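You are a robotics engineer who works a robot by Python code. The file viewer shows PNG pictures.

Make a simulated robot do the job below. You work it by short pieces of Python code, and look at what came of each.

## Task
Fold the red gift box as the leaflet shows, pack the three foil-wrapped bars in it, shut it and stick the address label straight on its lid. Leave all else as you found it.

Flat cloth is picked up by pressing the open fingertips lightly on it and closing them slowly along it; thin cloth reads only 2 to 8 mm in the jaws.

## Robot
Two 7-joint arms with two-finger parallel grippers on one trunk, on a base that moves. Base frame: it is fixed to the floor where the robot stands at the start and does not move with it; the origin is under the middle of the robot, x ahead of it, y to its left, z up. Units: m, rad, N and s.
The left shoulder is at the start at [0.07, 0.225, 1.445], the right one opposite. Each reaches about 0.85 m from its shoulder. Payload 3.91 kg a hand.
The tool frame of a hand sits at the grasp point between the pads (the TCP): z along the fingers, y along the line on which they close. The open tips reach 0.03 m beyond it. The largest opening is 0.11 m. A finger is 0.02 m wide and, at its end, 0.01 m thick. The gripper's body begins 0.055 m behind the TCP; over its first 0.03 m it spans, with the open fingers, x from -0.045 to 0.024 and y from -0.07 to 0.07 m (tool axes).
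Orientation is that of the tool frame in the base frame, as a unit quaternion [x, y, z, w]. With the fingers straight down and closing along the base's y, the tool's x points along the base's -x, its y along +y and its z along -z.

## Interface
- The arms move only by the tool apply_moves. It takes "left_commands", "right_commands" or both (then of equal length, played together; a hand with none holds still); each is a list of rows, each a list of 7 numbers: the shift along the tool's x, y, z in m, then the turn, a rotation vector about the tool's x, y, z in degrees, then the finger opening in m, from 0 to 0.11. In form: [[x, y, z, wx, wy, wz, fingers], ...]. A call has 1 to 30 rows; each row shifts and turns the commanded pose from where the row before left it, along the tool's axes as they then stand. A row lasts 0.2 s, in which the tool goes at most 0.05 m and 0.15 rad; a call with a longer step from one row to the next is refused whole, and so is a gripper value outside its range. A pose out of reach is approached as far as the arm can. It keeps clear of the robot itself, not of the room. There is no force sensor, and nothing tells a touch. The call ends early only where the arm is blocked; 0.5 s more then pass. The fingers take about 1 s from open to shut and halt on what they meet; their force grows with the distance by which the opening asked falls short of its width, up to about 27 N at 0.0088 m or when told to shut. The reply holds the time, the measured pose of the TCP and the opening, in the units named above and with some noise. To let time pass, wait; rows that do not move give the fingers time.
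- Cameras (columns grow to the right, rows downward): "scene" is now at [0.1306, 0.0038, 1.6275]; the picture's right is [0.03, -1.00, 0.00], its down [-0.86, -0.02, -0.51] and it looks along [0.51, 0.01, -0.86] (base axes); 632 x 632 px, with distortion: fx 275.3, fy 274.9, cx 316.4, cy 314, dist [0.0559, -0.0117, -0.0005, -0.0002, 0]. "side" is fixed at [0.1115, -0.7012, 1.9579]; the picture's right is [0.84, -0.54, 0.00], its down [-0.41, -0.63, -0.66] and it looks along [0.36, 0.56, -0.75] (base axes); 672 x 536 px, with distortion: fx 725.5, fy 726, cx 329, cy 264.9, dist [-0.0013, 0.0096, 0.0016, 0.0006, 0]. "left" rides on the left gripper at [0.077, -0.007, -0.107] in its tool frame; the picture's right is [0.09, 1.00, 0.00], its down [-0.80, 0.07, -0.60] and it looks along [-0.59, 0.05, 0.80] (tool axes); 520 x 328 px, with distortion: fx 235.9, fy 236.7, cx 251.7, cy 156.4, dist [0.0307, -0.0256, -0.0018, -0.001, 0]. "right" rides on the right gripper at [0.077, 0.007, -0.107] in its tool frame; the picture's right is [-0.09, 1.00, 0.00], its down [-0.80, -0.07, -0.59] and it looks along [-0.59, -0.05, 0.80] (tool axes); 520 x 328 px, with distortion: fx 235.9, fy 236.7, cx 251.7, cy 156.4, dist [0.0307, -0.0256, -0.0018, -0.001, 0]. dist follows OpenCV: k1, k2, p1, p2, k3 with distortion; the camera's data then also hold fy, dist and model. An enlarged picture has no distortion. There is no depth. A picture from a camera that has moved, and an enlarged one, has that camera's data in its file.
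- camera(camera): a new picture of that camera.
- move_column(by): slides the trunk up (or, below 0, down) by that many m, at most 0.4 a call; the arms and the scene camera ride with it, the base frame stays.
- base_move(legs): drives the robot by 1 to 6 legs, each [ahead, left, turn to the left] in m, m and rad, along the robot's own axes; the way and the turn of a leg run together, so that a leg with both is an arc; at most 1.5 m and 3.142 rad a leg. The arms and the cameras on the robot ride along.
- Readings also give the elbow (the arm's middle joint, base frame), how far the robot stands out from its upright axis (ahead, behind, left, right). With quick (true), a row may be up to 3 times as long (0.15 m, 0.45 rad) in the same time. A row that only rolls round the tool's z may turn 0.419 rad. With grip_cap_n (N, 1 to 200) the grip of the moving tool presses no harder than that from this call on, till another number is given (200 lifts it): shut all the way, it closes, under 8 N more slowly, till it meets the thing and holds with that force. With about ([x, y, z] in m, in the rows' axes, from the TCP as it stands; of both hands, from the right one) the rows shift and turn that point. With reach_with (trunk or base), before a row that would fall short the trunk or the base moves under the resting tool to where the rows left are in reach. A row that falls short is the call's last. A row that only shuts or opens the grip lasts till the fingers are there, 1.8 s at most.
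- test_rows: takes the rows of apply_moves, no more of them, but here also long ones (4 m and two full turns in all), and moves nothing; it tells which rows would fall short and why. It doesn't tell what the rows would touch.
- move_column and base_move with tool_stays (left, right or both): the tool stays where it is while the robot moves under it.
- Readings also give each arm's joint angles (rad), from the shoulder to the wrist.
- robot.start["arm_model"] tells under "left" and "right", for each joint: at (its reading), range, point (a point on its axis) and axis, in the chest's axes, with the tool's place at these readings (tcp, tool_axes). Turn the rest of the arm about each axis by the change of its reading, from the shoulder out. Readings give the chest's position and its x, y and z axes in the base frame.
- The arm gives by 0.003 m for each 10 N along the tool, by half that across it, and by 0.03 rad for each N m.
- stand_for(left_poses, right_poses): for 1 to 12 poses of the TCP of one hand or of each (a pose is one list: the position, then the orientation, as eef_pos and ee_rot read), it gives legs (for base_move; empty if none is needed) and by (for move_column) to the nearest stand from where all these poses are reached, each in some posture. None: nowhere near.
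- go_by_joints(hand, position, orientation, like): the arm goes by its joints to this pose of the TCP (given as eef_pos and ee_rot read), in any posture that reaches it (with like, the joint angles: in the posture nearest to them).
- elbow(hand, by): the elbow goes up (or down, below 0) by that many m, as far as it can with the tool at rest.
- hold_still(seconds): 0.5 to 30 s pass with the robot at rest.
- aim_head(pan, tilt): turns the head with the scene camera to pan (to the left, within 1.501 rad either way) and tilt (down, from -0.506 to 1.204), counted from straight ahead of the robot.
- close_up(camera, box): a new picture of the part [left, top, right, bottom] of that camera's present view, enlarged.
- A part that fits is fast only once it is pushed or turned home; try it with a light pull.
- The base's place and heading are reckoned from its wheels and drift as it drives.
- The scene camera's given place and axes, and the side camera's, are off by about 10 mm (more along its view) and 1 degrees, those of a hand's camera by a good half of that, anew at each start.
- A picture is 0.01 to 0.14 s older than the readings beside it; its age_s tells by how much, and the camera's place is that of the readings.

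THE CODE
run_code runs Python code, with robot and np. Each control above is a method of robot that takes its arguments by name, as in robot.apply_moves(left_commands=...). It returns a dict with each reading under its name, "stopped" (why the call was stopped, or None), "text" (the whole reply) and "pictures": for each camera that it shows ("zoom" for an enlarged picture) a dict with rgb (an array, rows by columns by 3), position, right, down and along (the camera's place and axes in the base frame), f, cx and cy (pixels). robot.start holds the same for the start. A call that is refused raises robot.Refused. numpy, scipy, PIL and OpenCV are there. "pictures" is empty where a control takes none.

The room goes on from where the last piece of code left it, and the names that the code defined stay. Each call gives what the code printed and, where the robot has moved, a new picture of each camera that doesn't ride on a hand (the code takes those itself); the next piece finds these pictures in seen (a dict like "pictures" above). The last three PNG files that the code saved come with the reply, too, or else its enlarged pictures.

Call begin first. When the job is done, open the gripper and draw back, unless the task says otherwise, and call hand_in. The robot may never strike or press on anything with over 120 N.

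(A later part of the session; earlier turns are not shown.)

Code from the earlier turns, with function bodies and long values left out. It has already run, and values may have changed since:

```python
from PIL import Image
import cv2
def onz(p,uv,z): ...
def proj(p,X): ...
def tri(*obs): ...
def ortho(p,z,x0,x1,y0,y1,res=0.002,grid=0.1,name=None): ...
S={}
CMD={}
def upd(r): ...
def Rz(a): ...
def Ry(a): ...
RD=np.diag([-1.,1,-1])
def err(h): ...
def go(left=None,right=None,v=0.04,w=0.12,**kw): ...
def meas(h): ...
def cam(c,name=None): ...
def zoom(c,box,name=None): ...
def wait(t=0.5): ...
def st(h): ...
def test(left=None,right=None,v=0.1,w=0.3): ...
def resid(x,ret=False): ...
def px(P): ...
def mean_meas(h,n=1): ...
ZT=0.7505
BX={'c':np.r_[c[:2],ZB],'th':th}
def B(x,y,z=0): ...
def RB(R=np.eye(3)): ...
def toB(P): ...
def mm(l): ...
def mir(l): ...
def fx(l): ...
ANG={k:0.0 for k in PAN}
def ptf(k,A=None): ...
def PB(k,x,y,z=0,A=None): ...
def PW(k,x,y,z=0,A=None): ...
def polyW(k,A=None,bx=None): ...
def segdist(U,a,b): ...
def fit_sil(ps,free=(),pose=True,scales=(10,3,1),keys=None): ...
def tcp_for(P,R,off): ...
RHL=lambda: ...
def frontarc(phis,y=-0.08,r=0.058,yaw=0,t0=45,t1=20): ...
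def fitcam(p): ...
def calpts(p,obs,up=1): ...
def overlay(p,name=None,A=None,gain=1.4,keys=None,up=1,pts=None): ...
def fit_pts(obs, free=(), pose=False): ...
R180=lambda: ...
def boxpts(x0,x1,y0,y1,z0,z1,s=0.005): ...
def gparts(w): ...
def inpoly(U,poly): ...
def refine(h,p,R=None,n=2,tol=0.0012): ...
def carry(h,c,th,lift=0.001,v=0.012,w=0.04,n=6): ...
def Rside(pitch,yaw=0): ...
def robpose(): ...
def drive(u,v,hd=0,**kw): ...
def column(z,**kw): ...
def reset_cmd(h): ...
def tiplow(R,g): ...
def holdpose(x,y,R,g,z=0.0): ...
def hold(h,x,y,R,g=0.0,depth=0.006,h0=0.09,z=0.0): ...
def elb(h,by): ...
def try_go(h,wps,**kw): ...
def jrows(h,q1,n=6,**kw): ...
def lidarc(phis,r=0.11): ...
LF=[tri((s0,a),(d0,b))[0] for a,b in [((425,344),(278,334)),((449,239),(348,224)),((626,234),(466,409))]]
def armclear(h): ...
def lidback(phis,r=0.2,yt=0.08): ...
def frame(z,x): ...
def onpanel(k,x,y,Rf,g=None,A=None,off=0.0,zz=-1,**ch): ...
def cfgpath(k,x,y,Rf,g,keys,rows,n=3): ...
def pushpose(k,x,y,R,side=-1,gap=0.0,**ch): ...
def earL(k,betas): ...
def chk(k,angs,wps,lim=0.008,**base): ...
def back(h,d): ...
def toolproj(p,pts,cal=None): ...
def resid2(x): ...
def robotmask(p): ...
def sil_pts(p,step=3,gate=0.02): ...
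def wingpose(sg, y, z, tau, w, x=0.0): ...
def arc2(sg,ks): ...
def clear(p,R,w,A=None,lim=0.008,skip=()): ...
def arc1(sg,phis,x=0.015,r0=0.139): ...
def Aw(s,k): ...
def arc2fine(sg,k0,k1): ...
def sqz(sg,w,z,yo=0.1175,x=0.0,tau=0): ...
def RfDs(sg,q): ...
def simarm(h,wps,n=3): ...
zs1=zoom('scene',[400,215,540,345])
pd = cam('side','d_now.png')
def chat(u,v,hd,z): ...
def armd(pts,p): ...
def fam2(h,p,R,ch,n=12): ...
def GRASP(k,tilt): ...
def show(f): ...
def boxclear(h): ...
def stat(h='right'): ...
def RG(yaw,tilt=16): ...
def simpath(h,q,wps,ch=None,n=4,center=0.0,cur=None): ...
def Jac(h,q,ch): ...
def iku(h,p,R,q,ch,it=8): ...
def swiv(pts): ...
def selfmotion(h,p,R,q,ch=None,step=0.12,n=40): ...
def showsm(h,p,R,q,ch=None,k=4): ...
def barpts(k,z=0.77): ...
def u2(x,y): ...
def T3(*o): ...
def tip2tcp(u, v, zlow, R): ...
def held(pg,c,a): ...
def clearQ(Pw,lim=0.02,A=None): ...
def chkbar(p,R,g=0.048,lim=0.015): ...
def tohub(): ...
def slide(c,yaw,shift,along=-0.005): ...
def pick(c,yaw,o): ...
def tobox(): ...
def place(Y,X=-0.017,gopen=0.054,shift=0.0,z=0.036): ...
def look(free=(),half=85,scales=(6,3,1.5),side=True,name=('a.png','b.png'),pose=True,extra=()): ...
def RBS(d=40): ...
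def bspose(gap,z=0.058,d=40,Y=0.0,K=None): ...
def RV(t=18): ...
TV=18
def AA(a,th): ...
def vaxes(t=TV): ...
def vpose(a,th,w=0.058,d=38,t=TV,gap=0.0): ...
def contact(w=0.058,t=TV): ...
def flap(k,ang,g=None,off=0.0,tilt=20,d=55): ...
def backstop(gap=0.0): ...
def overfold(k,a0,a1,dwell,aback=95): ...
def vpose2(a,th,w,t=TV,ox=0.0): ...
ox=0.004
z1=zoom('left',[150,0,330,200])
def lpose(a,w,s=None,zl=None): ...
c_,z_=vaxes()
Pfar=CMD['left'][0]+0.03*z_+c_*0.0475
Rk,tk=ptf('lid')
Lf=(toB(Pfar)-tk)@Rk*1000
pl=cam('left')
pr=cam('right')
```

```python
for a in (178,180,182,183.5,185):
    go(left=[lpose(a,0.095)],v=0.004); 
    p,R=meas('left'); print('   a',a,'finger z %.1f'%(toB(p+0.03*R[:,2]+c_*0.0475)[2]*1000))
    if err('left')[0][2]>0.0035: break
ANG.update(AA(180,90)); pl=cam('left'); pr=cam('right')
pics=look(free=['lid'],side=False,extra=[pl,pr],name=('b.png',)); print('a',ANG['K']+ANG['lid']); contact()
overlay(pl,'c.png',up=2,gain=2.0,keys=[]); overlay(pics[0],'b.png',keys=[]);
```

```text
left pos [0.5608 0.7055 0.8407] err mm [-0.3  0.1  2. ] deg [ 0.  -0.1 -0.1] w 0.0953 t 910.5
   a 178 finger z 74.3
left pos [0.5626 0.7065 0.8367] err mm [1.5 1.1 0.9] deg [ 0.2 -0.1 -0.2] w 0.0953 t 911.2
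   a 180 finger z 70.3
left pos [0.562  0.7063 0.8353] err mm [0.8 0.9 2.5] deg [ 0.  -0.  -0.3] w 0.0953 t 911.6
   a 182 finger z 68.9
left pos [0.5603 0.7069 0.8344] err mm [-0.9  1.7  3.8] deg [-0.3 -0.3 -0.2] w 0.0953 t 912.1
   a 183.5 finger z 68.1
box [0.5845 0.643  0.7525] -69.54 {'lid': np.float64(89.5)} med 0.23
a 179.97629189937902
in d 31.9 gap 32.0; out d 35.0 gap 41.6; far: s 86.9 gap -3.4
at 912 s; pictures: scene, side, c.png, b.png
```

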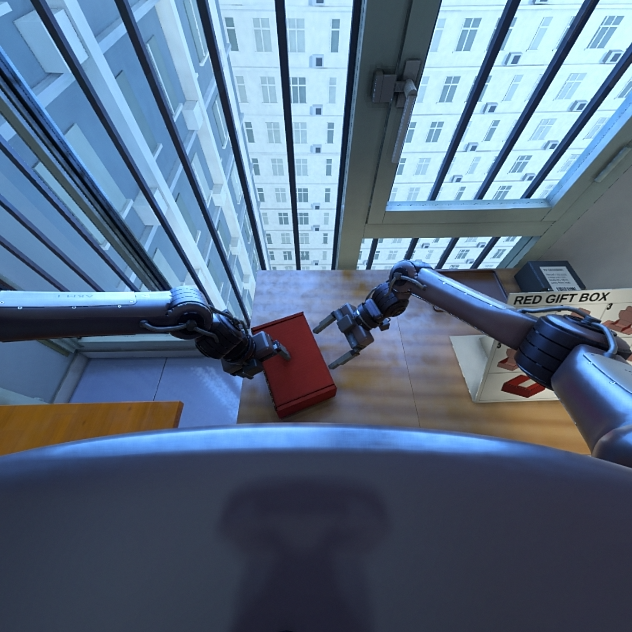

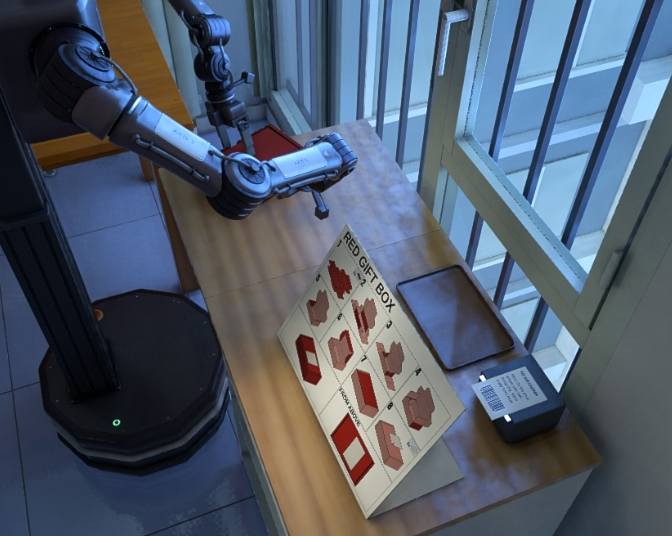

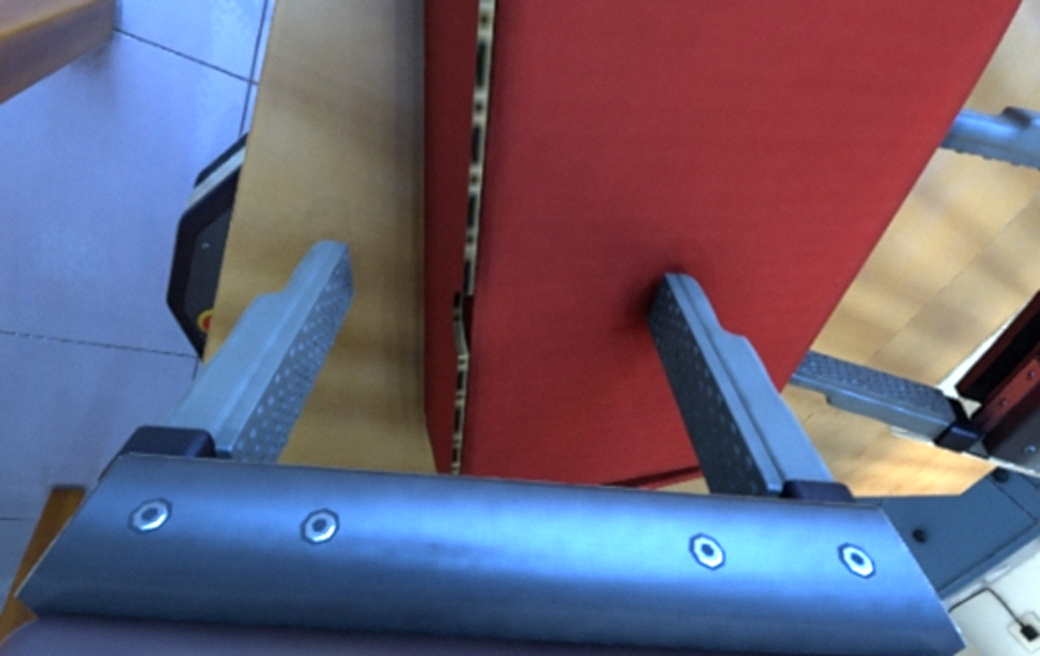

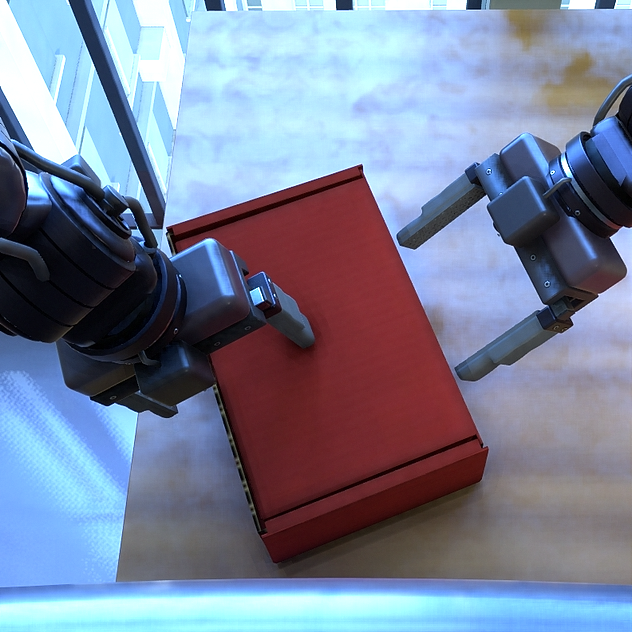

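```python
wait(30)
go(left=[(CMD['left'][0]+[0,0,0.012],None)],v=0.003); wait(1)
z1=zoom('left',[140,40,380,240]); overlay(z1,'a.png',keys=[],gain=1.6,up=2)
go(left=[(CMD['left'][0]+[0,0,0.05],None)],v=0.02); wait(3)
pl=cam('left'); pr=cam('right')
pics=look(free=['lid'],side=False,extra=[pl,pr],name=('b.png',)); print('a',ANG['K']+ANG['lid'])
overlay(pl,'c.png',up=2,gain=1.6,keys=[]); overlay(pics[0],'b.png',keys=[]);
```

```text
left pos [0.5603 0.707  0.8436] err mm [-0.9  1.8  1. ] deg [ 0.3 -0.1 -0.1] w 0.0951 t 943.8
left pos [0.5601 0.7058 0.8926] err mm [-1.   0.6  0. ] deg [ 0.3 -0.1 -0.1] w 0.0951 t 945.8
box [0.5835 0.6406 0.7525] -70.32 {'lid': np.float64(89.4)} med 1.04
a 179.94809750305762
at 949 s; pictures: scene, side, a.png, c.png, b.png
```

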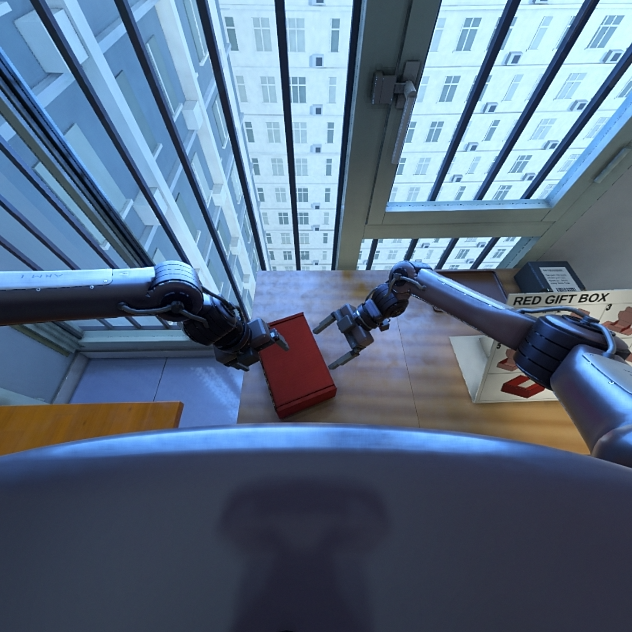

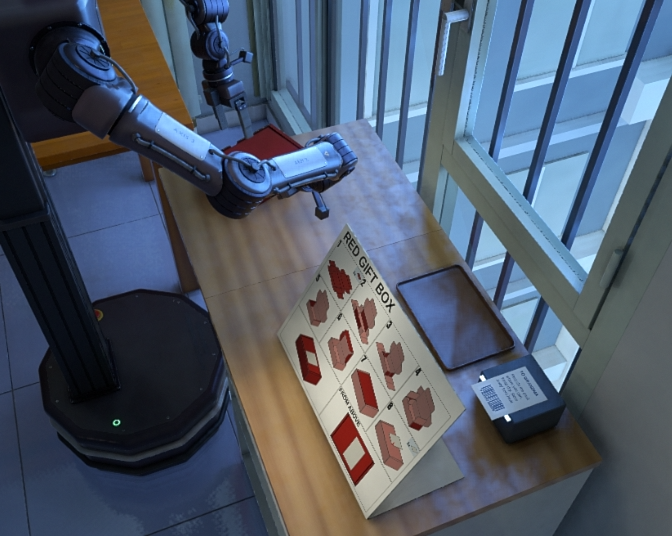

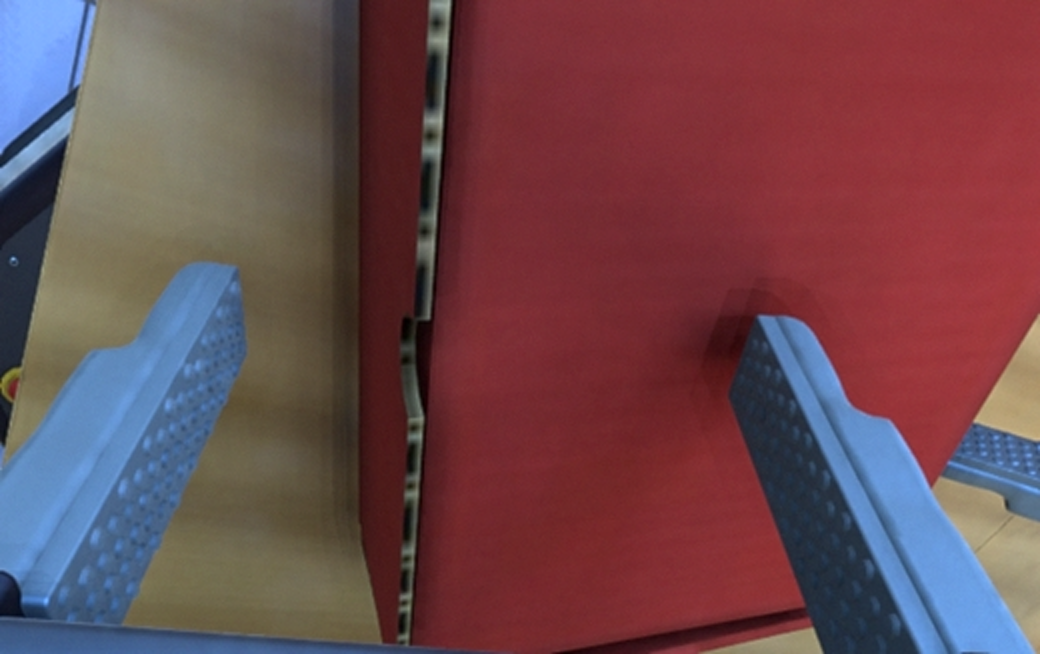

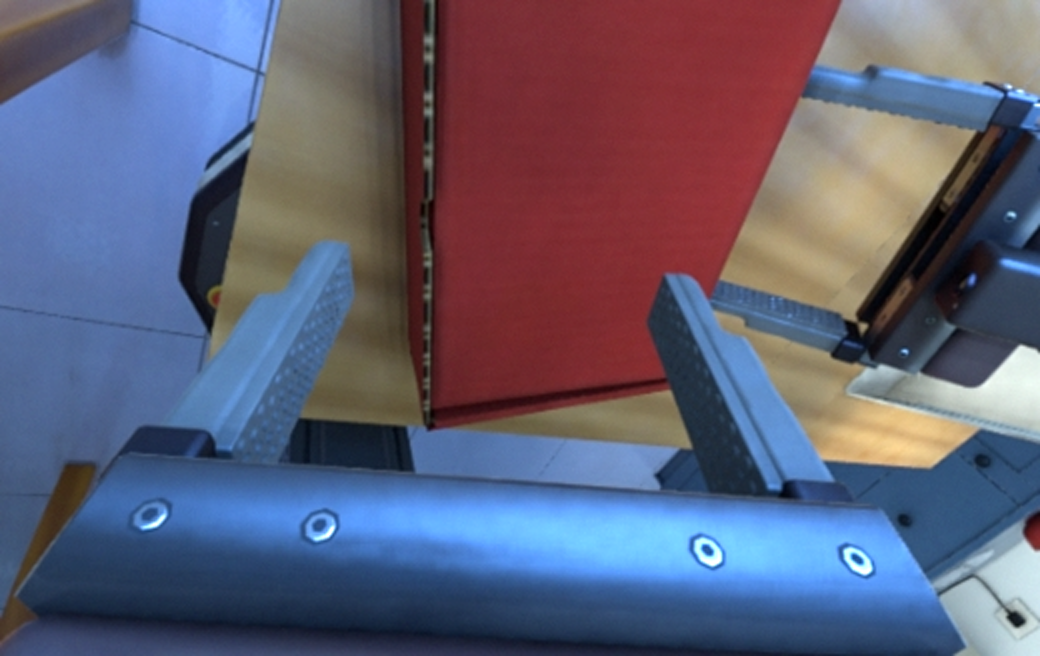

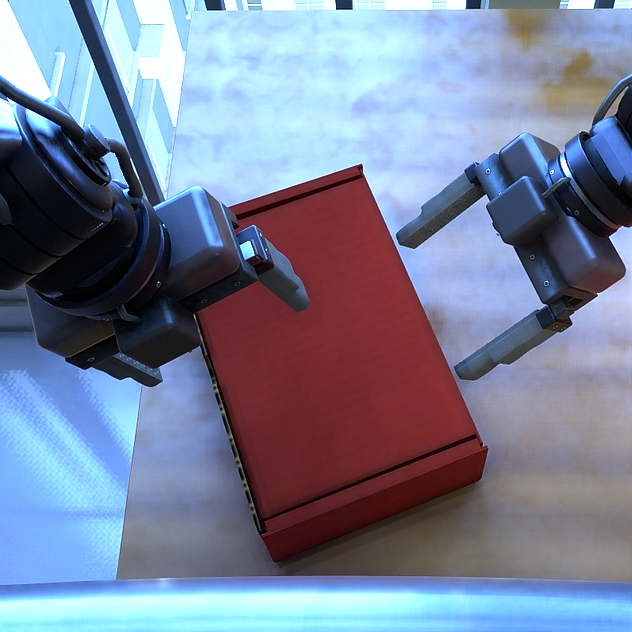

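```python
go(right=[(bspose(0.04)[0]+[0,0,0.01],RBS()),(np.array([0.62,0.44,0.88]),Rz(112)@Ry(-20)@RD)],quiet=True); stat()
go(right=[(np.array([0.58,0.38,0.92]),Ry(-45)@Rz(150)@RD,0.05)],left=[(np.array([0.53,0.80,0.98]),Ry(-35)@Rz(180)@RD,0.05)],quiet=True); stat(); st('left')
pics=look(free=['lid'],side=True); BXclosed=dict(c=BX['c'].copy(),th=BX['th'])
overlay(pics[1],'b.png',keys=[])
```

```text
right [ 1.07  0.77 -1.38  1.56 -1.28 -0.02  0.3 ] elbow [0.4384 0.1725 1.1842] chest z 1.291
   leaflet 0.177 box 0.308
STOPPED None
time_s: 953.4
left_eef_pos: [0.6857, 0.6675, 0.9754]
left_ee_rot: [0.955, -0.088, 0.28, 0.037]
left_gripper_width: 0.0504
left_joint angles: [1.285, 1.204, -1.716, 2.513, -1.147, -0.935, -0.407]
left_elbow: [0.5924, 0.9935, 1.2564]
left hand out of reach, approached as far as the arm can: row 7 (row 7: joint 4 at its end (1 is at the shoulder); short by 0.008 m and 0.052 rad)
right_eef_pos: [0.6647, 0.2707, 0.9069]
right_ee_rot: [0.861, -0.461, 0.197, -0.083]
right_gripper_width: 0.0523
right_joint angles: [1.037, 1.054, -1.504, 2.117, -0.977, -0.733, -0.021]
right_elbow: [0.3912, 0.0371, 1.2112]
left joints allow a turn about the tool's z of: [2.618, -3.491]
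right joints allow a turn about the tool's z of: [3.142, -3.142]
trunk travel left (down, up): [-0.786, 0.154]
robot x, y, heading: [0.2911, 0.5485, -0.235]
stands out: [0.468, 0.265, 0.56, 0.543]
chest position: [0.2967, 0.5498, 1.2925]
chest axes: [[0.9735, -0.2286, -0.003], [0.2286, 0.9735, 0.0], [0.0029, -0.0007, 1.0]]
head pan, tilt: [0.0, 1.0]
left err [ 0.0031 -0.0053 -0.0046] [-1.2458  2.1904  1.0034]
right err [ 0.0145  0.0221 -0.0131] [ 10.8672  20.6905 -10.8278]
Traceback (most recent call last):
  File "code170", line 2, in <module>
    go(right=[(np.array([0.58,0.38,0.92]),Ry(-45)@Rz(150)@RD,0.05)],left=[(np.array([0.53,0.80,0.98]),Ry(-35)@Rz(180)@RD,0.05)],quiet=True); stat(); st('left')
    ~~^^^^^^^^^^^^^^^^^^^^^^^^^^^^^^^^^^^^^^^^^^^^^^^^^^^^^^^^^^^^^^^^^^^^^^^^^^^^^^^^^^^^^^^^^^^^^^^^^^^^^^^^^^^^^^^^^^^^^^^^^^^^^^^^^^^^^
  File "code7", line 58, in go
    return play(seqs,**kw)
  File "code10", line 15, in play
    raise RuntimeError('stopped')
RuntimeError: stopped
at 953 s; pictures: scene, side
```

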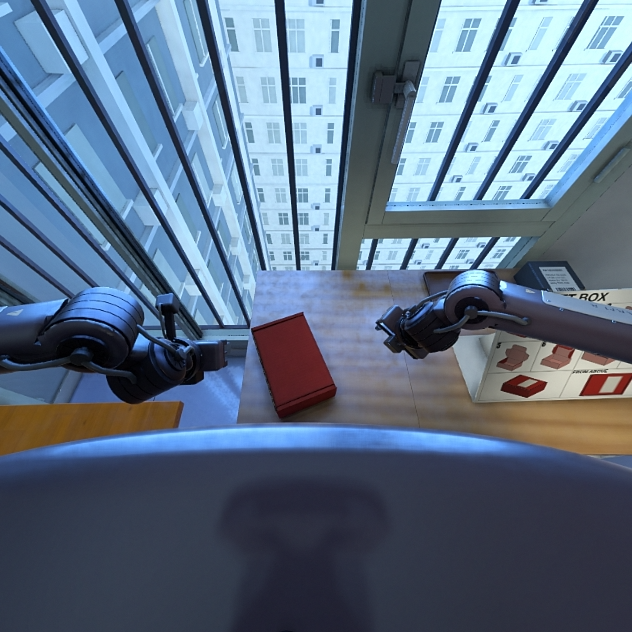

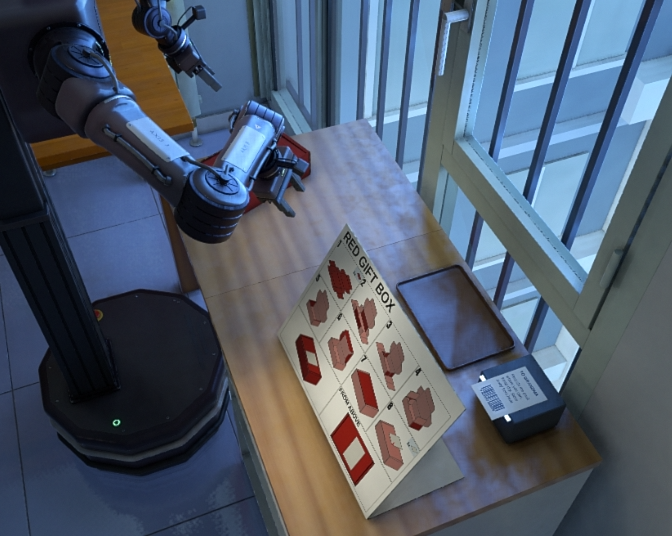

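```python
drive(-0.10,0.58,0)
print(meas('right')[0],armclear('right'))
upd(robot.aim_head(pan=-1.1,tilt=0.6)); p1_=cam('scene','a.png')
upd(robot.aim_head(pan=-1.5,tilt=0.5)); p2_=cam('scene','b.png')
zd2=zoom('side',[450,330,600,450],'c.png')
```

```text
drive None (array([-0.107 ,  0.5781,  0.    ]), np.float64(0.11459155902616475))
[0.3204 0.3948 0.9062] 0.305
at 960 s; pictures: scene, side, a.png, b.png, c.png
```

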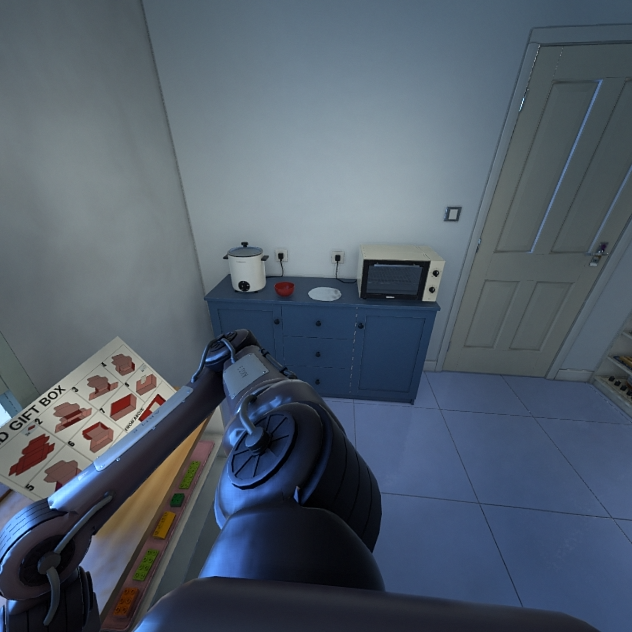

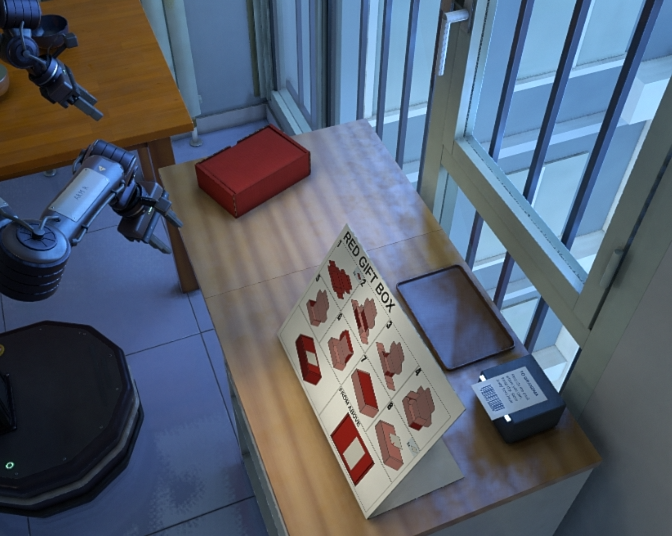

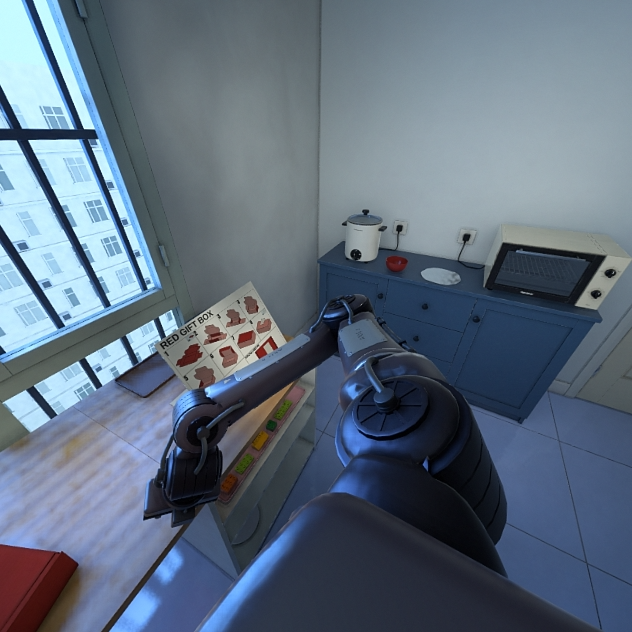

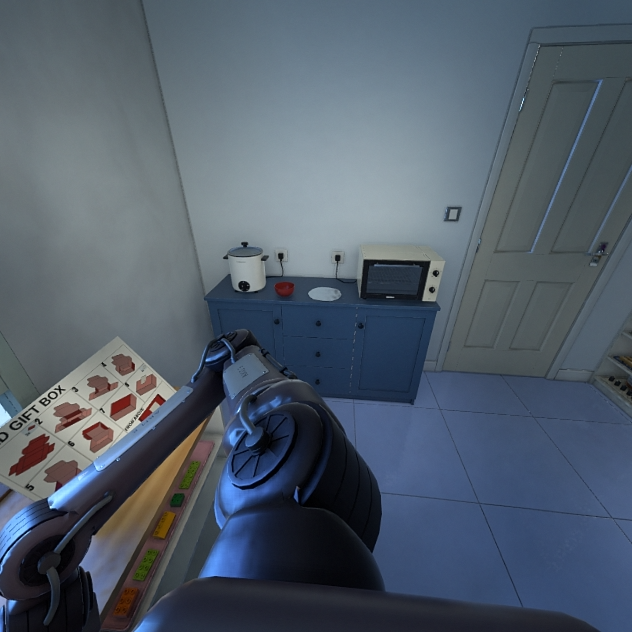

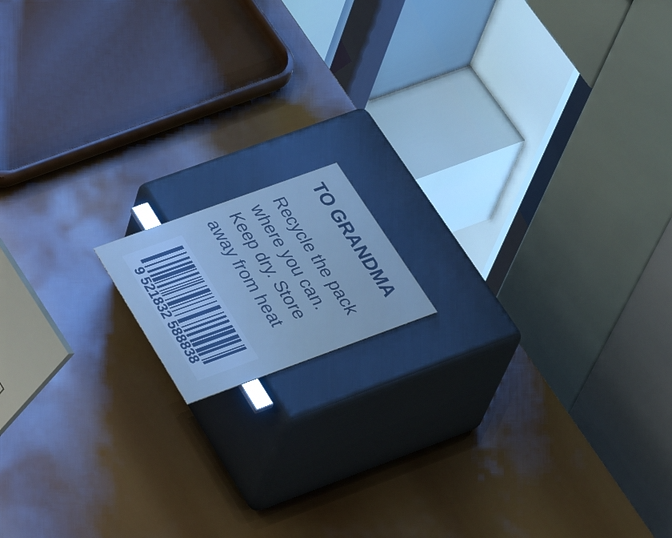

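```python
b1=onz(zd2,(258,511),ZT); b2=onz(zd2,(479,432),ZT); print(b1,b2)
for z in (0.82,0.83,0.84,0.85):
    print(z,'disp',np.round([onz(zd2,p,z)[:2] for p in [(138,188),(366,107),(522,338),(285,420)]],3).tolist())
    print('   lab',np.round([onz(zd2,p,z)[:2] for p in [(93,249),(334,163),(438,314),(187,405)]],3).tolist())
print(tri((zd2,(334,163)),(zs1,(497,103))),tri((zd2,(438,314)),(zs1,(603,104))))
print('table right edge',onz(pd,(601,462),ZT),onz(pd,(460,534),ZT))
print('blue cabinet',onz(p2_,(415,403),0),onz(p2_,(340,396),0),'corner',onz(p1_,(316,430),0))
st('left'); st('right')
```

```text
[ 0.7937 -0.202   0.7505] [ 0.8979 -0.2042  0.7505]
0.82 disp [[0.792, -0.083], [0.902, -0.083], [0.9, -0.201], [0.793, -0.199]]
   lab [[0.761, -0.102], [0.874, -0.102], [0.875, -0.18], [0.76, -0.179]]
0.83 disp [[0.787, -0.088], [0.896, -0.088], [0.895, -0.205], [0.788, -0.203]]
   lab [[0.756, -0.107], [0.869, -0.107], [0.87, -0.184], [0.756, -0.183]]
0.84 disp [[0.783, -0.093], [0.891, -0.093], [0.889, -0.209], [0.783, -0.207]]
   lab [[0.752, -0.112], [0.864, -0.112], [0.864, -0.188], [0.751, -0.187]]
0.85 disp [[0.778, -0.098], [0.885, -0.098], [0.883, -0.213], [0.779, -0.211]]
   lab [[0.747, -0.117], [0.858, -0.117], [0.859, -0.192], [0.747, -0.192]]
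(array([ 0.8679, -0.1074,  0.8295]), [0.0013, 0.0013]) (array([ 0.8671, -0.1852,  0.8308]), [0.0019, 0.0019])
table right edge [ 0.9319 -0.2934  0.7505] [ 0.634  -0.3162  0.7505]
blue cabinet [-0.6809 -1.0299  0.    ] [-0.1403 -1.0502  0.    ] corner [ 0.417  -0.3895  0.    ]
left [ 1.29  1.2  -1.72  2.51 -1.15 -0.94 -0.4 ] elbow [0.0791 1.0809 1.2552] chest z 1.2927
right [ 1.03  1.06 -1.51  2.12 -0.97 -0.74 -0.03] elbow [0.107  0.1043 1.2097] chest z 1.2927
at 960 s; pictures: none, as the robot has not moved
```

```python
def RL(psi=75,p=5,roll=0,cam=1):
    z=np.array([np.cos(np.radians(psi))*np.cos(np.radians(p)),np.sin(np.radians(psi))*np.cos(np.radians(p)),-np.sin(np.radians(p))])
    x=cam*np.array([np.sin(np.radians(psi)),-np.cos(np.radians(psi)),0]); return frame(z,x)@Rz(roll)
for stand in [(0.07,-0.38,30,1.2),(0.10,-0.5,30,1.15)]:
    ch=chat(*stand); print(stand)
    for cam_ in (1,-1):
        R=RL(75,5,0,cam_); p=np.array([0.772,-0.152,0.83])-0.03*R[:,2]
        f=fam2('right',p,R,ch,n=16); print('  cam',cam_); show(sorted([x for x in f if x[1]>0.1],key=lambda x:x[3][2])[::2])
ch=chat(0.0,0.60,0,1.2); print('place')
for cam_ in (1,-1):
    R=RL(5,5,0,cam_); p=B(-0.04,-0.03,0.095)-0.03*R[:,2]; print(p)
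    f=fam2('right',p,R,ch,n=16); print('  cam',cam_); show(sorted([x for x in f if x[1]>0.1],key=lambda x:x[3][2])[::2])
```

```text
(0.07, -0.38, 30, 1.2)
  cam 1
     d 0.175 mg 0.68 [ 0.61  0.35 -0.28  0.72 -0.79  0.43 -1.46] [ 0.45 -0.53  0.98]
     d 0.175 mg 0.73 [ 0.61  0.39 -0.39  0.76 -0.7   0.48 -1.36] [ 0.45 -0.54  0.98]
     d 0.175 mg 0.37 [ 0.68  0.18  0.28  0.5  -1.1   0.05 -1.92] [ 0.45 -0.49  0.98]
     d 0.175 mg 0.34 [ 0.69  0.16  0.4   0.46 -1.13 -0.04 -2.  ] [ 0.45 -0.48  0.98]
     d 0.175 mg 0.79 [ 0.62  0.45 -0.57  0.82 -0.52  0.55 -1.17] [ 0.45 -0.56  0.99]
     d 0.175 mg 0.85 [ 0.76  0.59 -1.16  0.89  0.07  0.62 -0.6 ] [ 0.48 -0.58  1.02]
     d 0.175 mg 0.18 [ 1.1   0.43 -2.38  0.57  1.02  0.21  0.43] [ 0.51 -0.51  1.06]
  cam -1
     d 0.175 mg 0.44 [ 0.65  0.23  0.09  0.57 -1.03  0.19  1.36] [ 0.44 -0.5   0.98]
     d 0.145 mg 0.21 [ 0.89 -0.2   1.67  0.63 -0.95 -1.16  0.32] [ 0.42 -0.39  1.01]
     d 0.175 mg 0.17 [ 1.08  0.47 -2.22  0.64  0.94  0.31 -2.83] [ 0.51 -0.52  1.06]
     d 0.175 mg 0.23 [ 1.09  0.45 -2.3   0.6   0.98  0.26 -2.77] [ 0.51 -0.52  1.06]
(0.1, -0.5, 30, 1.15)
  cam 1
     d 0.175 mg 0.46 [ 0.66  0.06 -0.05  0.75 -0.78  0.08 -1.63] [ 0.45 -0.57  0.93]
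     d 0.175 mg 0.29 [ 0.69 -0.11  0.43  0.67 -0.94 -0.23 -2.  ] [ 0.44 -0.53  0.93]
     d 0.175 mg 0.25 [ 0.71 -0.15  0.55  0.66 -0.95 -0.32 -2.08] [ 0.43 -0.52  0.93]
     d 0.175 mg 0.81 [ 0.86  0.41 -1.16  0.91  0.01  0.39 -0.63] [ 0.51 -0.64  0.97]
     d 0.175 mg 0.83 [ 0.98  0.43 -1.48  0.9   0.25  0.37 -0.37] [ 0.53 -0.63  0.99]
     d 0.175 mg 0.72 [ 1.12  0.4  -1.85  0.85  0.51  0.28 -0.06] [ 0.54 -0.62  1.02]
  cam -1
     d 0.175 mg 0.55 [ 0.66  0.15 -0.28  0.81 -0.66  0.2   1.71] [ 0.46 -0.59  0.93]
     d 0.175 mg 0.26 [ 0.7  -0.14  0.51  0.66 -0.95 -0.29  1.09] [ 0.44 -0.53  0.93]
     d 0.175 mg 0.69 [ 0.72  0.29 -0.67  0.88 -0.38  0.33  2.06] [ 0.49 -0.62  0.94]
     d 0.175 mg 0.47 [ 0.87  0.41 -1.19  0.91  0.03  0.39  2.53] [ 0.52 -0.64  0.97]
     d 0.175 mg 0.17 [ 1.28  0.28 -2.39  0.74  0.81  0.05 -2.77] [ 0.55 -0.58  1.05]
place
[0.512  0.6656 0.8501]
  cam 1
     d 0.478 mg 0.34 [ 0.01 -0.06 -0.95  1.48  0.86 -0.04 -1.56] [0.08 0.41 0.9 ]
     d 0.446 mg 0.41 [ 0.12  0.01 -1.1   1.45  0.99 -0.14 -1.45] [0.12 0.39 0.9 ]
     d 0.487 mg 0.26 [-0.1  -0.14 -0.81  1.5   0.72  0.05 -1.68] [0.06 0.43 0.91]
     d 0.369 mg 0.16 [ 0.5   0.11 -1.61  1.37  1.31 -0.53 -1.15] [0.22 0.36 0.94]
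     d 0.382 mg 0.14 [ 1.43 -0.12 -2.42  1.55 -0.24 -1.61  1.08] [0.36 0.42 1.14]
[0.512  0.6656 0.8501]
  cam -1
     d 0.457 mg 0.39 [ 0.08 -0.01 -1.05  1.46  0.95 -0.11  1.66] [0.11 0.4  0.9 ]
     d 0.487 mg 0.22 [-0.13 -0.18 -0.76  1.51  0.67  0.08  1.42] [0.05 0.44 0.91]
     d 0.360 mg 0.11 [ 0.57  0.11 -1.7   1.35  1.36 -0.61  2.03] [0.23 0.36 0.95]
at 960 s; pictures: none, as the robot has not moved
```

```python
upd(robot.aim_head(pan=0.0,tilt=0.9))
drive(-0.11,-0.28,0)
drive(-0.11,-0.28,30)
print(meas('left')[0],meas('right')[0],np.round(meas('right')[1],2)); st('right')
Rlook=RL(65,25,-90); print(np.round(Rlook,2))
w1=(np.array([0.43,-0.34,0.95]),Rlook,0.04); test(right=[w1]); simpath('right',S['right_joint angles'],[w1],center=0.1)
```

```text
drive None (array([-0.1053, -0.2814,  0.    ]), np.float64(0.4583662361046574))
drive None (array([-0.1091, -0.2797,  0.    ]), np.float64(30.939720937064457))
[0.0927 0.0772 0.9752] [ 0.356  -0.2214  0.9068] [[ 0.93 -0.16  0.33]
 [-0.25 -0.93  0.26]
 [ 0.27 -0.33 -0.91]]
right [ 1.03  1.06 -1.51  2.12 -0.97 -0.74 -0.03] elbow [ 0.3174 -0.5794  1.2107] chest z 1.2931
[[ 0.18  0.91  0.38]
 [ 0.38 -0.42  0.82]
 [ 0.91 -0.   -0.42]]
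every row is in reach
[ 0.43 -0.34  0.95] e 0.000 mg 0.29 d 0.181 [ 0.52  1.64 -1.48  1.99  0.4   0.21 -2.  ] [ 0.23 -0.7   1.29]
at 970 s; pictures: scene, side
```

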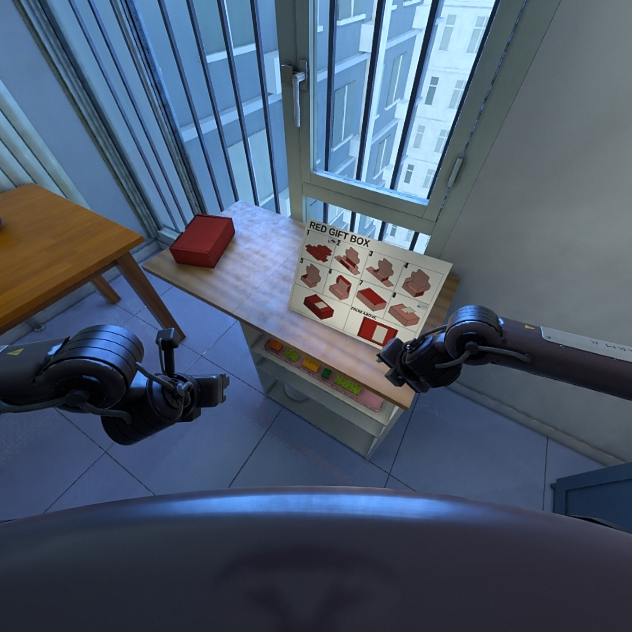

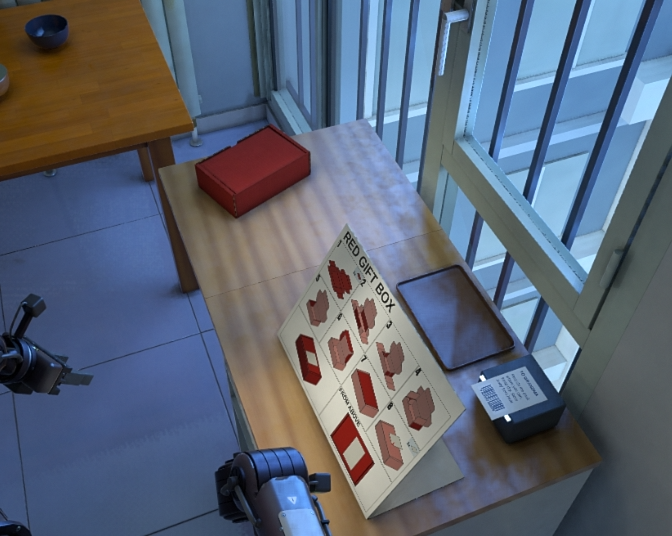

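```python
go(right=[w1]); stat()
ps=cam('scene'); c=proj(ps,np.mean(LF,0)[None])[0]; zl=zoom('scene',[c[0]-100,c[1]-100,c[0]+100,c[1]+100]); overlay(zl,'a.png',keys=[],gain=1.2,pts=np.array(LF))
print('blue corner',onz(ps,(556,484),0.78),onz(ps,(556,484),0.0))
print('wall floor',onz(ps,(548,435),0),onz(ps,(470,398),0),onz(ps,(625,468),0))
```

```text
right pos [ 0.4298 -0.338   0.9504] err mm [-0.2  2.   0.4] deg [ 0.2 -0.2  0.2] w 0.0404 t 973.2
right [ 0.79  1.64 -1.75  1.99  0.39  0.22 -2.02] elbow [ 0.2196 -0.6963  1.2915] chest z 1.2938
   leaflet 0.187 box 1.058
blue corner [ 0.3524 -0.615   0.78  ] [ 0.7424 -1.0561  0.    ]
wall floor [ 0.9607 -1.0157 -0.    ] [ 0.9562 -0.6516  0.    ] [ 0.9818 -1.3195  0.    ]
at 973 s; pictures: scene, side, a.png
```

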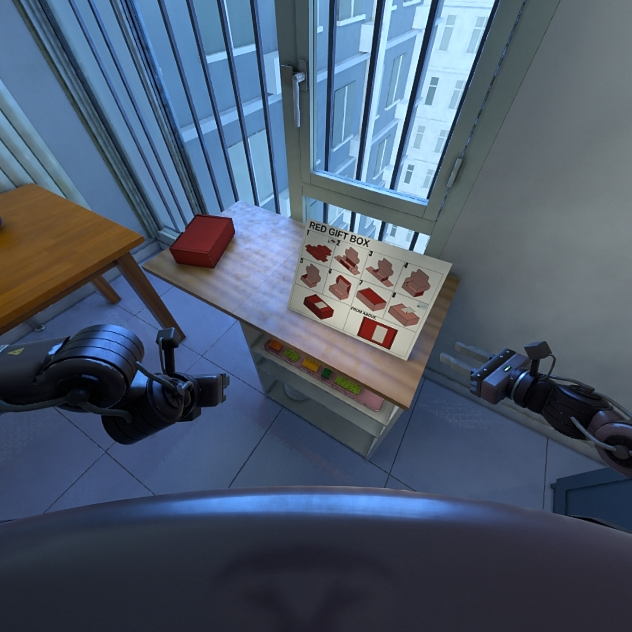

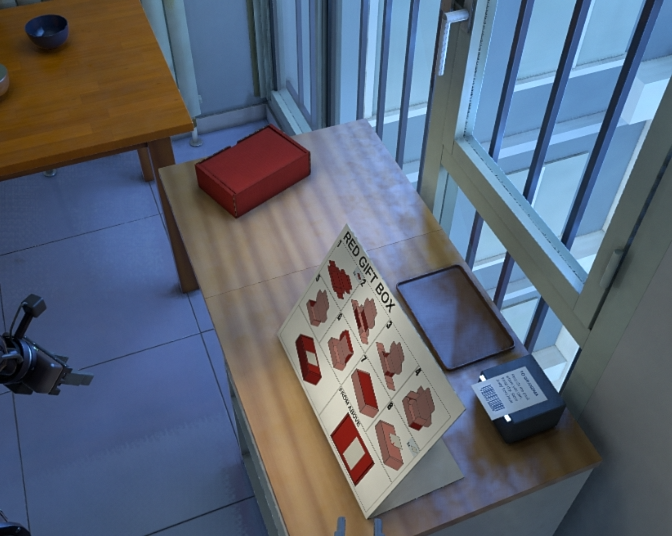

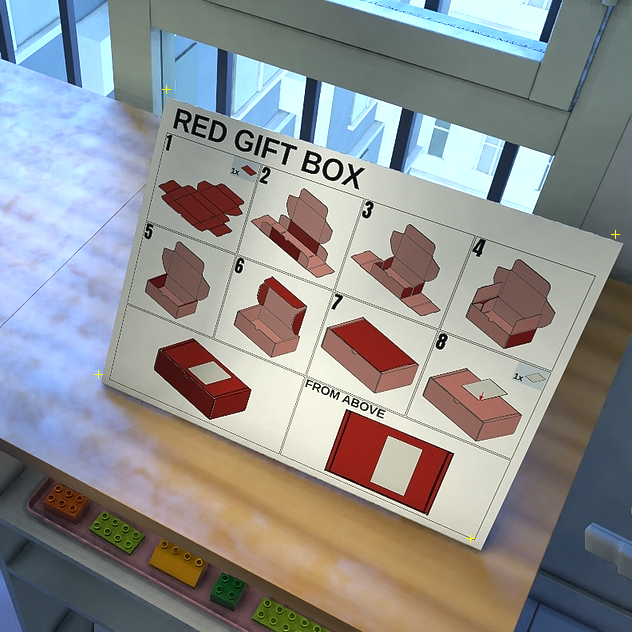

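```python
zf=zoom('scene',[348,305,404,361])
ex=(LF[3]-LF[0]); ex/=np.linalg.norm(ex); ey=(LF[0]-LF[1]); ey-=ex*(ey@ex); ey/=np.linalg.norm(ey)
O=LF[1]+np.array([-0.005,-0.01,0])
res=0.0002; xs=np.arange(0.22,0.40,res); ys=np.arange(0.195,0.31,res); X,Y=np.meshgrid(xs,ys)
P=O+X.ravel()[:,None]*ex+Y.ravel()[:,None]*ey; uv=proj(zf,P).astype(np.float32)
im=cv2.remap(np.ascontiguousarray(zf['rgb']),uv[:,0].reshape(X.shape),uv[:,1].reshape(X.shape),cv2.INTER_CUBIC); Image.fromarray(im).save('a.png')
zg=zoom('scene',[385,285,435,335],'b.png')
```

```text
at 973 s; pictures: a.png, b.png
```

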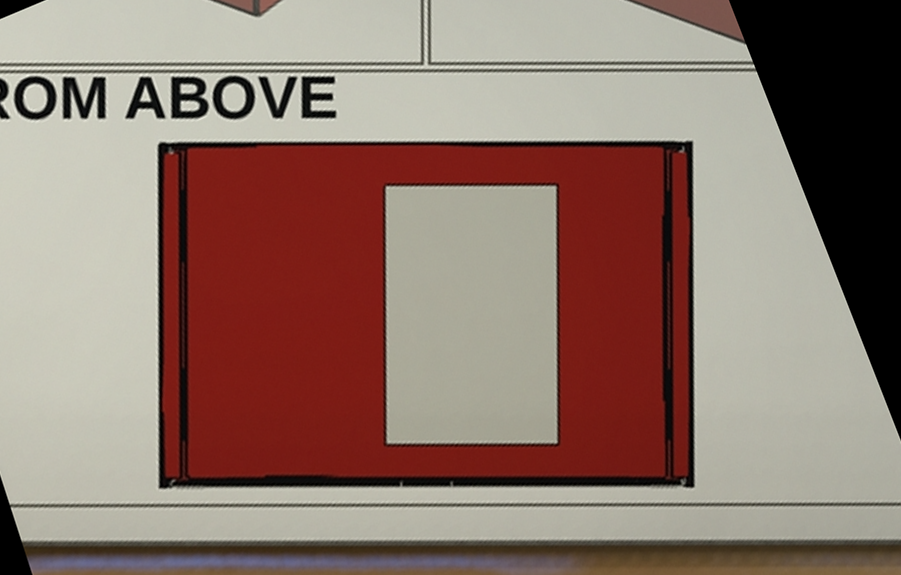

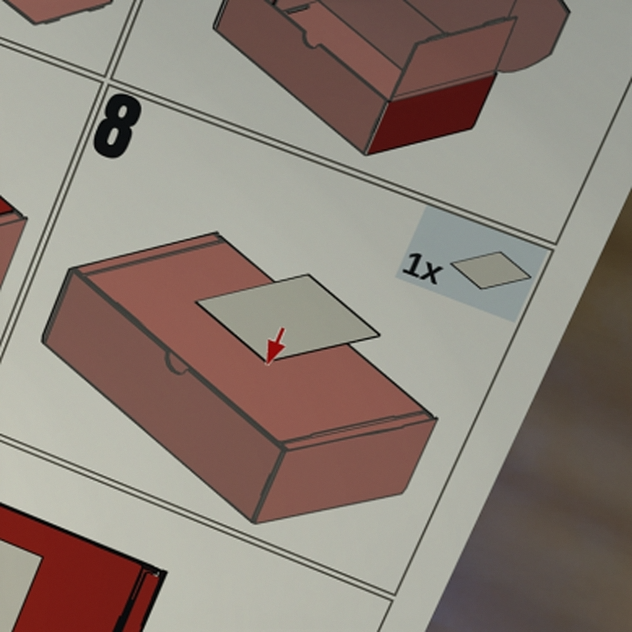

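```python
drive(0.06,-0.39,30); print(meas('right')[0])
go(right=[(np.array([0.66,-0.40,0.99]),Rlook)],quiet=True); column(1.22); stat()
lk=[(np.array([0.73,-0.28,0.92]),RL(70,20,-90),0.08),(np.array([0.80,-0.22,0.92]),RL(80,25,-90))]
test(right=lk); print(simarm('right',lk))
go(right=lk[:1]); stat(); pa=cam('right'); overlay(pa,'a.png',up=2,keys=[],gain=1.5)
go(right=lk[1:]); stat(); pb_=cam('right'); overlay(pb_,'b.png',up=2,keys=[],gain=1.5);
```

```text
drive None (array([ 0.0673, -0.3875,  0.    ]), np.float64(29.79380534680281))
[ 0.6001 -0.4581  0.9506]
column None 1.2213
right [ 0.92  1.54 -1.59  1.93  0.13  0.16 -1.92] elbow [ 0.4095 -0.8009  1.2035] chest z 1.2213
   leaflet 0.18 box 1.109
every row is in reach
0.131
right pos [ 0.73   -0.2795  0.9203] err mm [0.  0.5 0.3] deg [-0.2 -0.1  0.1] w 0.0795 t 981.2
right [ 1.    1.12 -1.49  1.56  0.02  0.21 -1.91] elbow [ 0.479  -0.7148  1.1434] chest z 1.221
   leaflet 0.129 box 1.007
right pos [ 0.799  -0.2212  0.9205] err mm [-1.  -1.2  0.5] deg [-0.1 -0.4  0.2] w 0.0795 t 982.3
right [ 1.22  0.78 -1.59  1.04 -0.2   0.52 -1.95] elbow [ 0.5211 -0.6173  1.1425] chest z 1.2197
   leaflet 0.165 box 0.978
at 982 s; pictures: scene, side, a.png, b.png
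```

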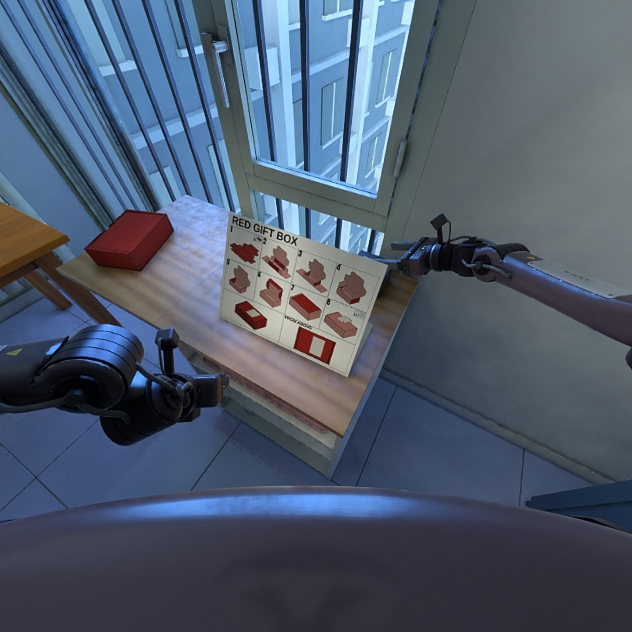

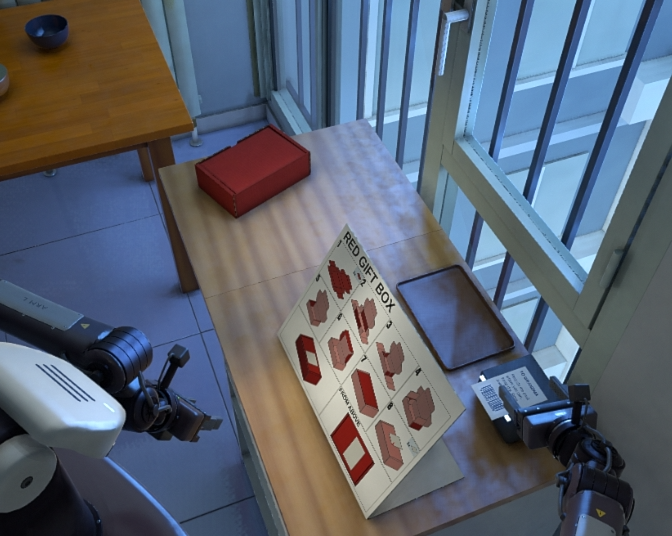

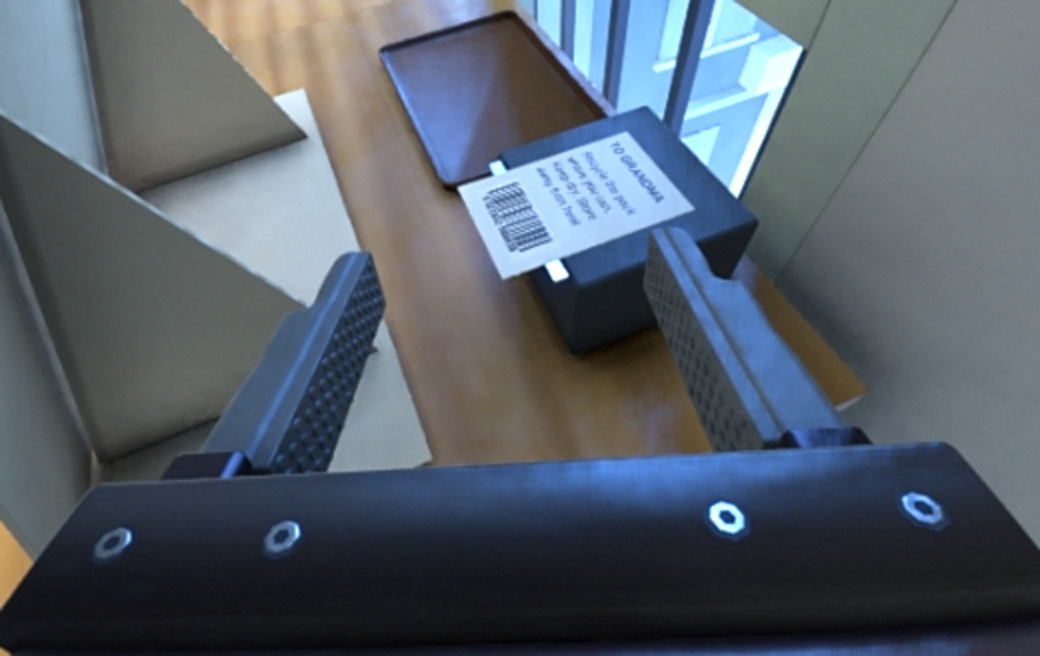

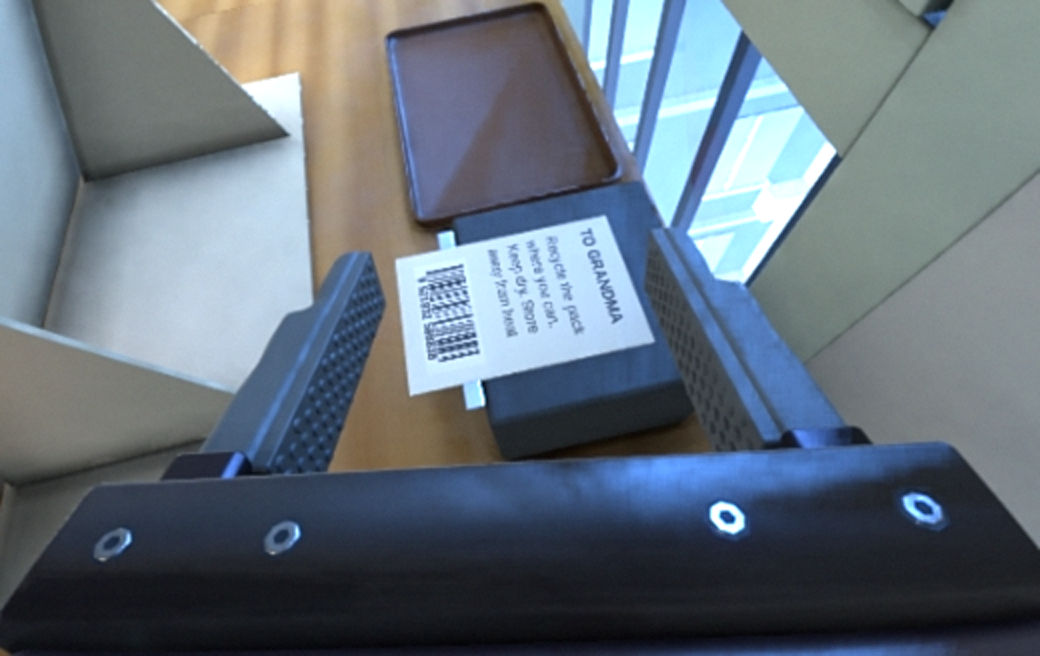

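```python
LA=T3((pa,(457,187)),(pb_,(395,259))); LB=T3((pa,(627,131)),(pb_,(606,215))); LC=T3((pa,(695,208)),(pb_,(656,342))); LD=T3((pa,(504,279)),(pb_,(411,395)))
for n_,x in zip(('near-left','far-left','far-right','near-right'),(LA,LB,LC,LD)): print(n_,x)
print('bar near-right front',T3((pa,(555,282)),(pb_,(467,409)))); print('bar near-right back',T3((pa,(570,277)),(pb_,(485,406))))
print('disp bottom near-right',T3((pa,(578,353)),(pb_,(506,460))))
ortho(pb_,0.83,0.73,0.91,-0.23,-0.08,res=0.00025,grid=0.02,name='a.png'); ortho(pa,0.83,0.73,0.91,-0.23,-0.08,res=0.00025,grid=0.02,name='b.png');
```

```text
near-left (array([ 0.7533, -0.1203,  0.8309]), [0.0004, 0.0004])
far-left (array([ 0.8656, -0.1211,  0.8302]), [0.0005, 0.0005])
far-right (array([ 0.8642, -0.1965,  0.8326]), [0.0008, 0.0008])
near-right (array([ 0.7536, -0.1957,  0.8321]), [0.0001, 0.0001])
bar near-right front (array([ 0.7767, -0.2071,  0.8304]), [0.0, 0.0])
bar near-right back (array([ 0.7846, -0.2078,  0.8309]), [0.0, 0.0])
disp bottom near-right (array([ 0.7867, -0.2193,  0.7673]), [0.0001, 0.0001])
at 982 s; pictures: a.png, b.png
```

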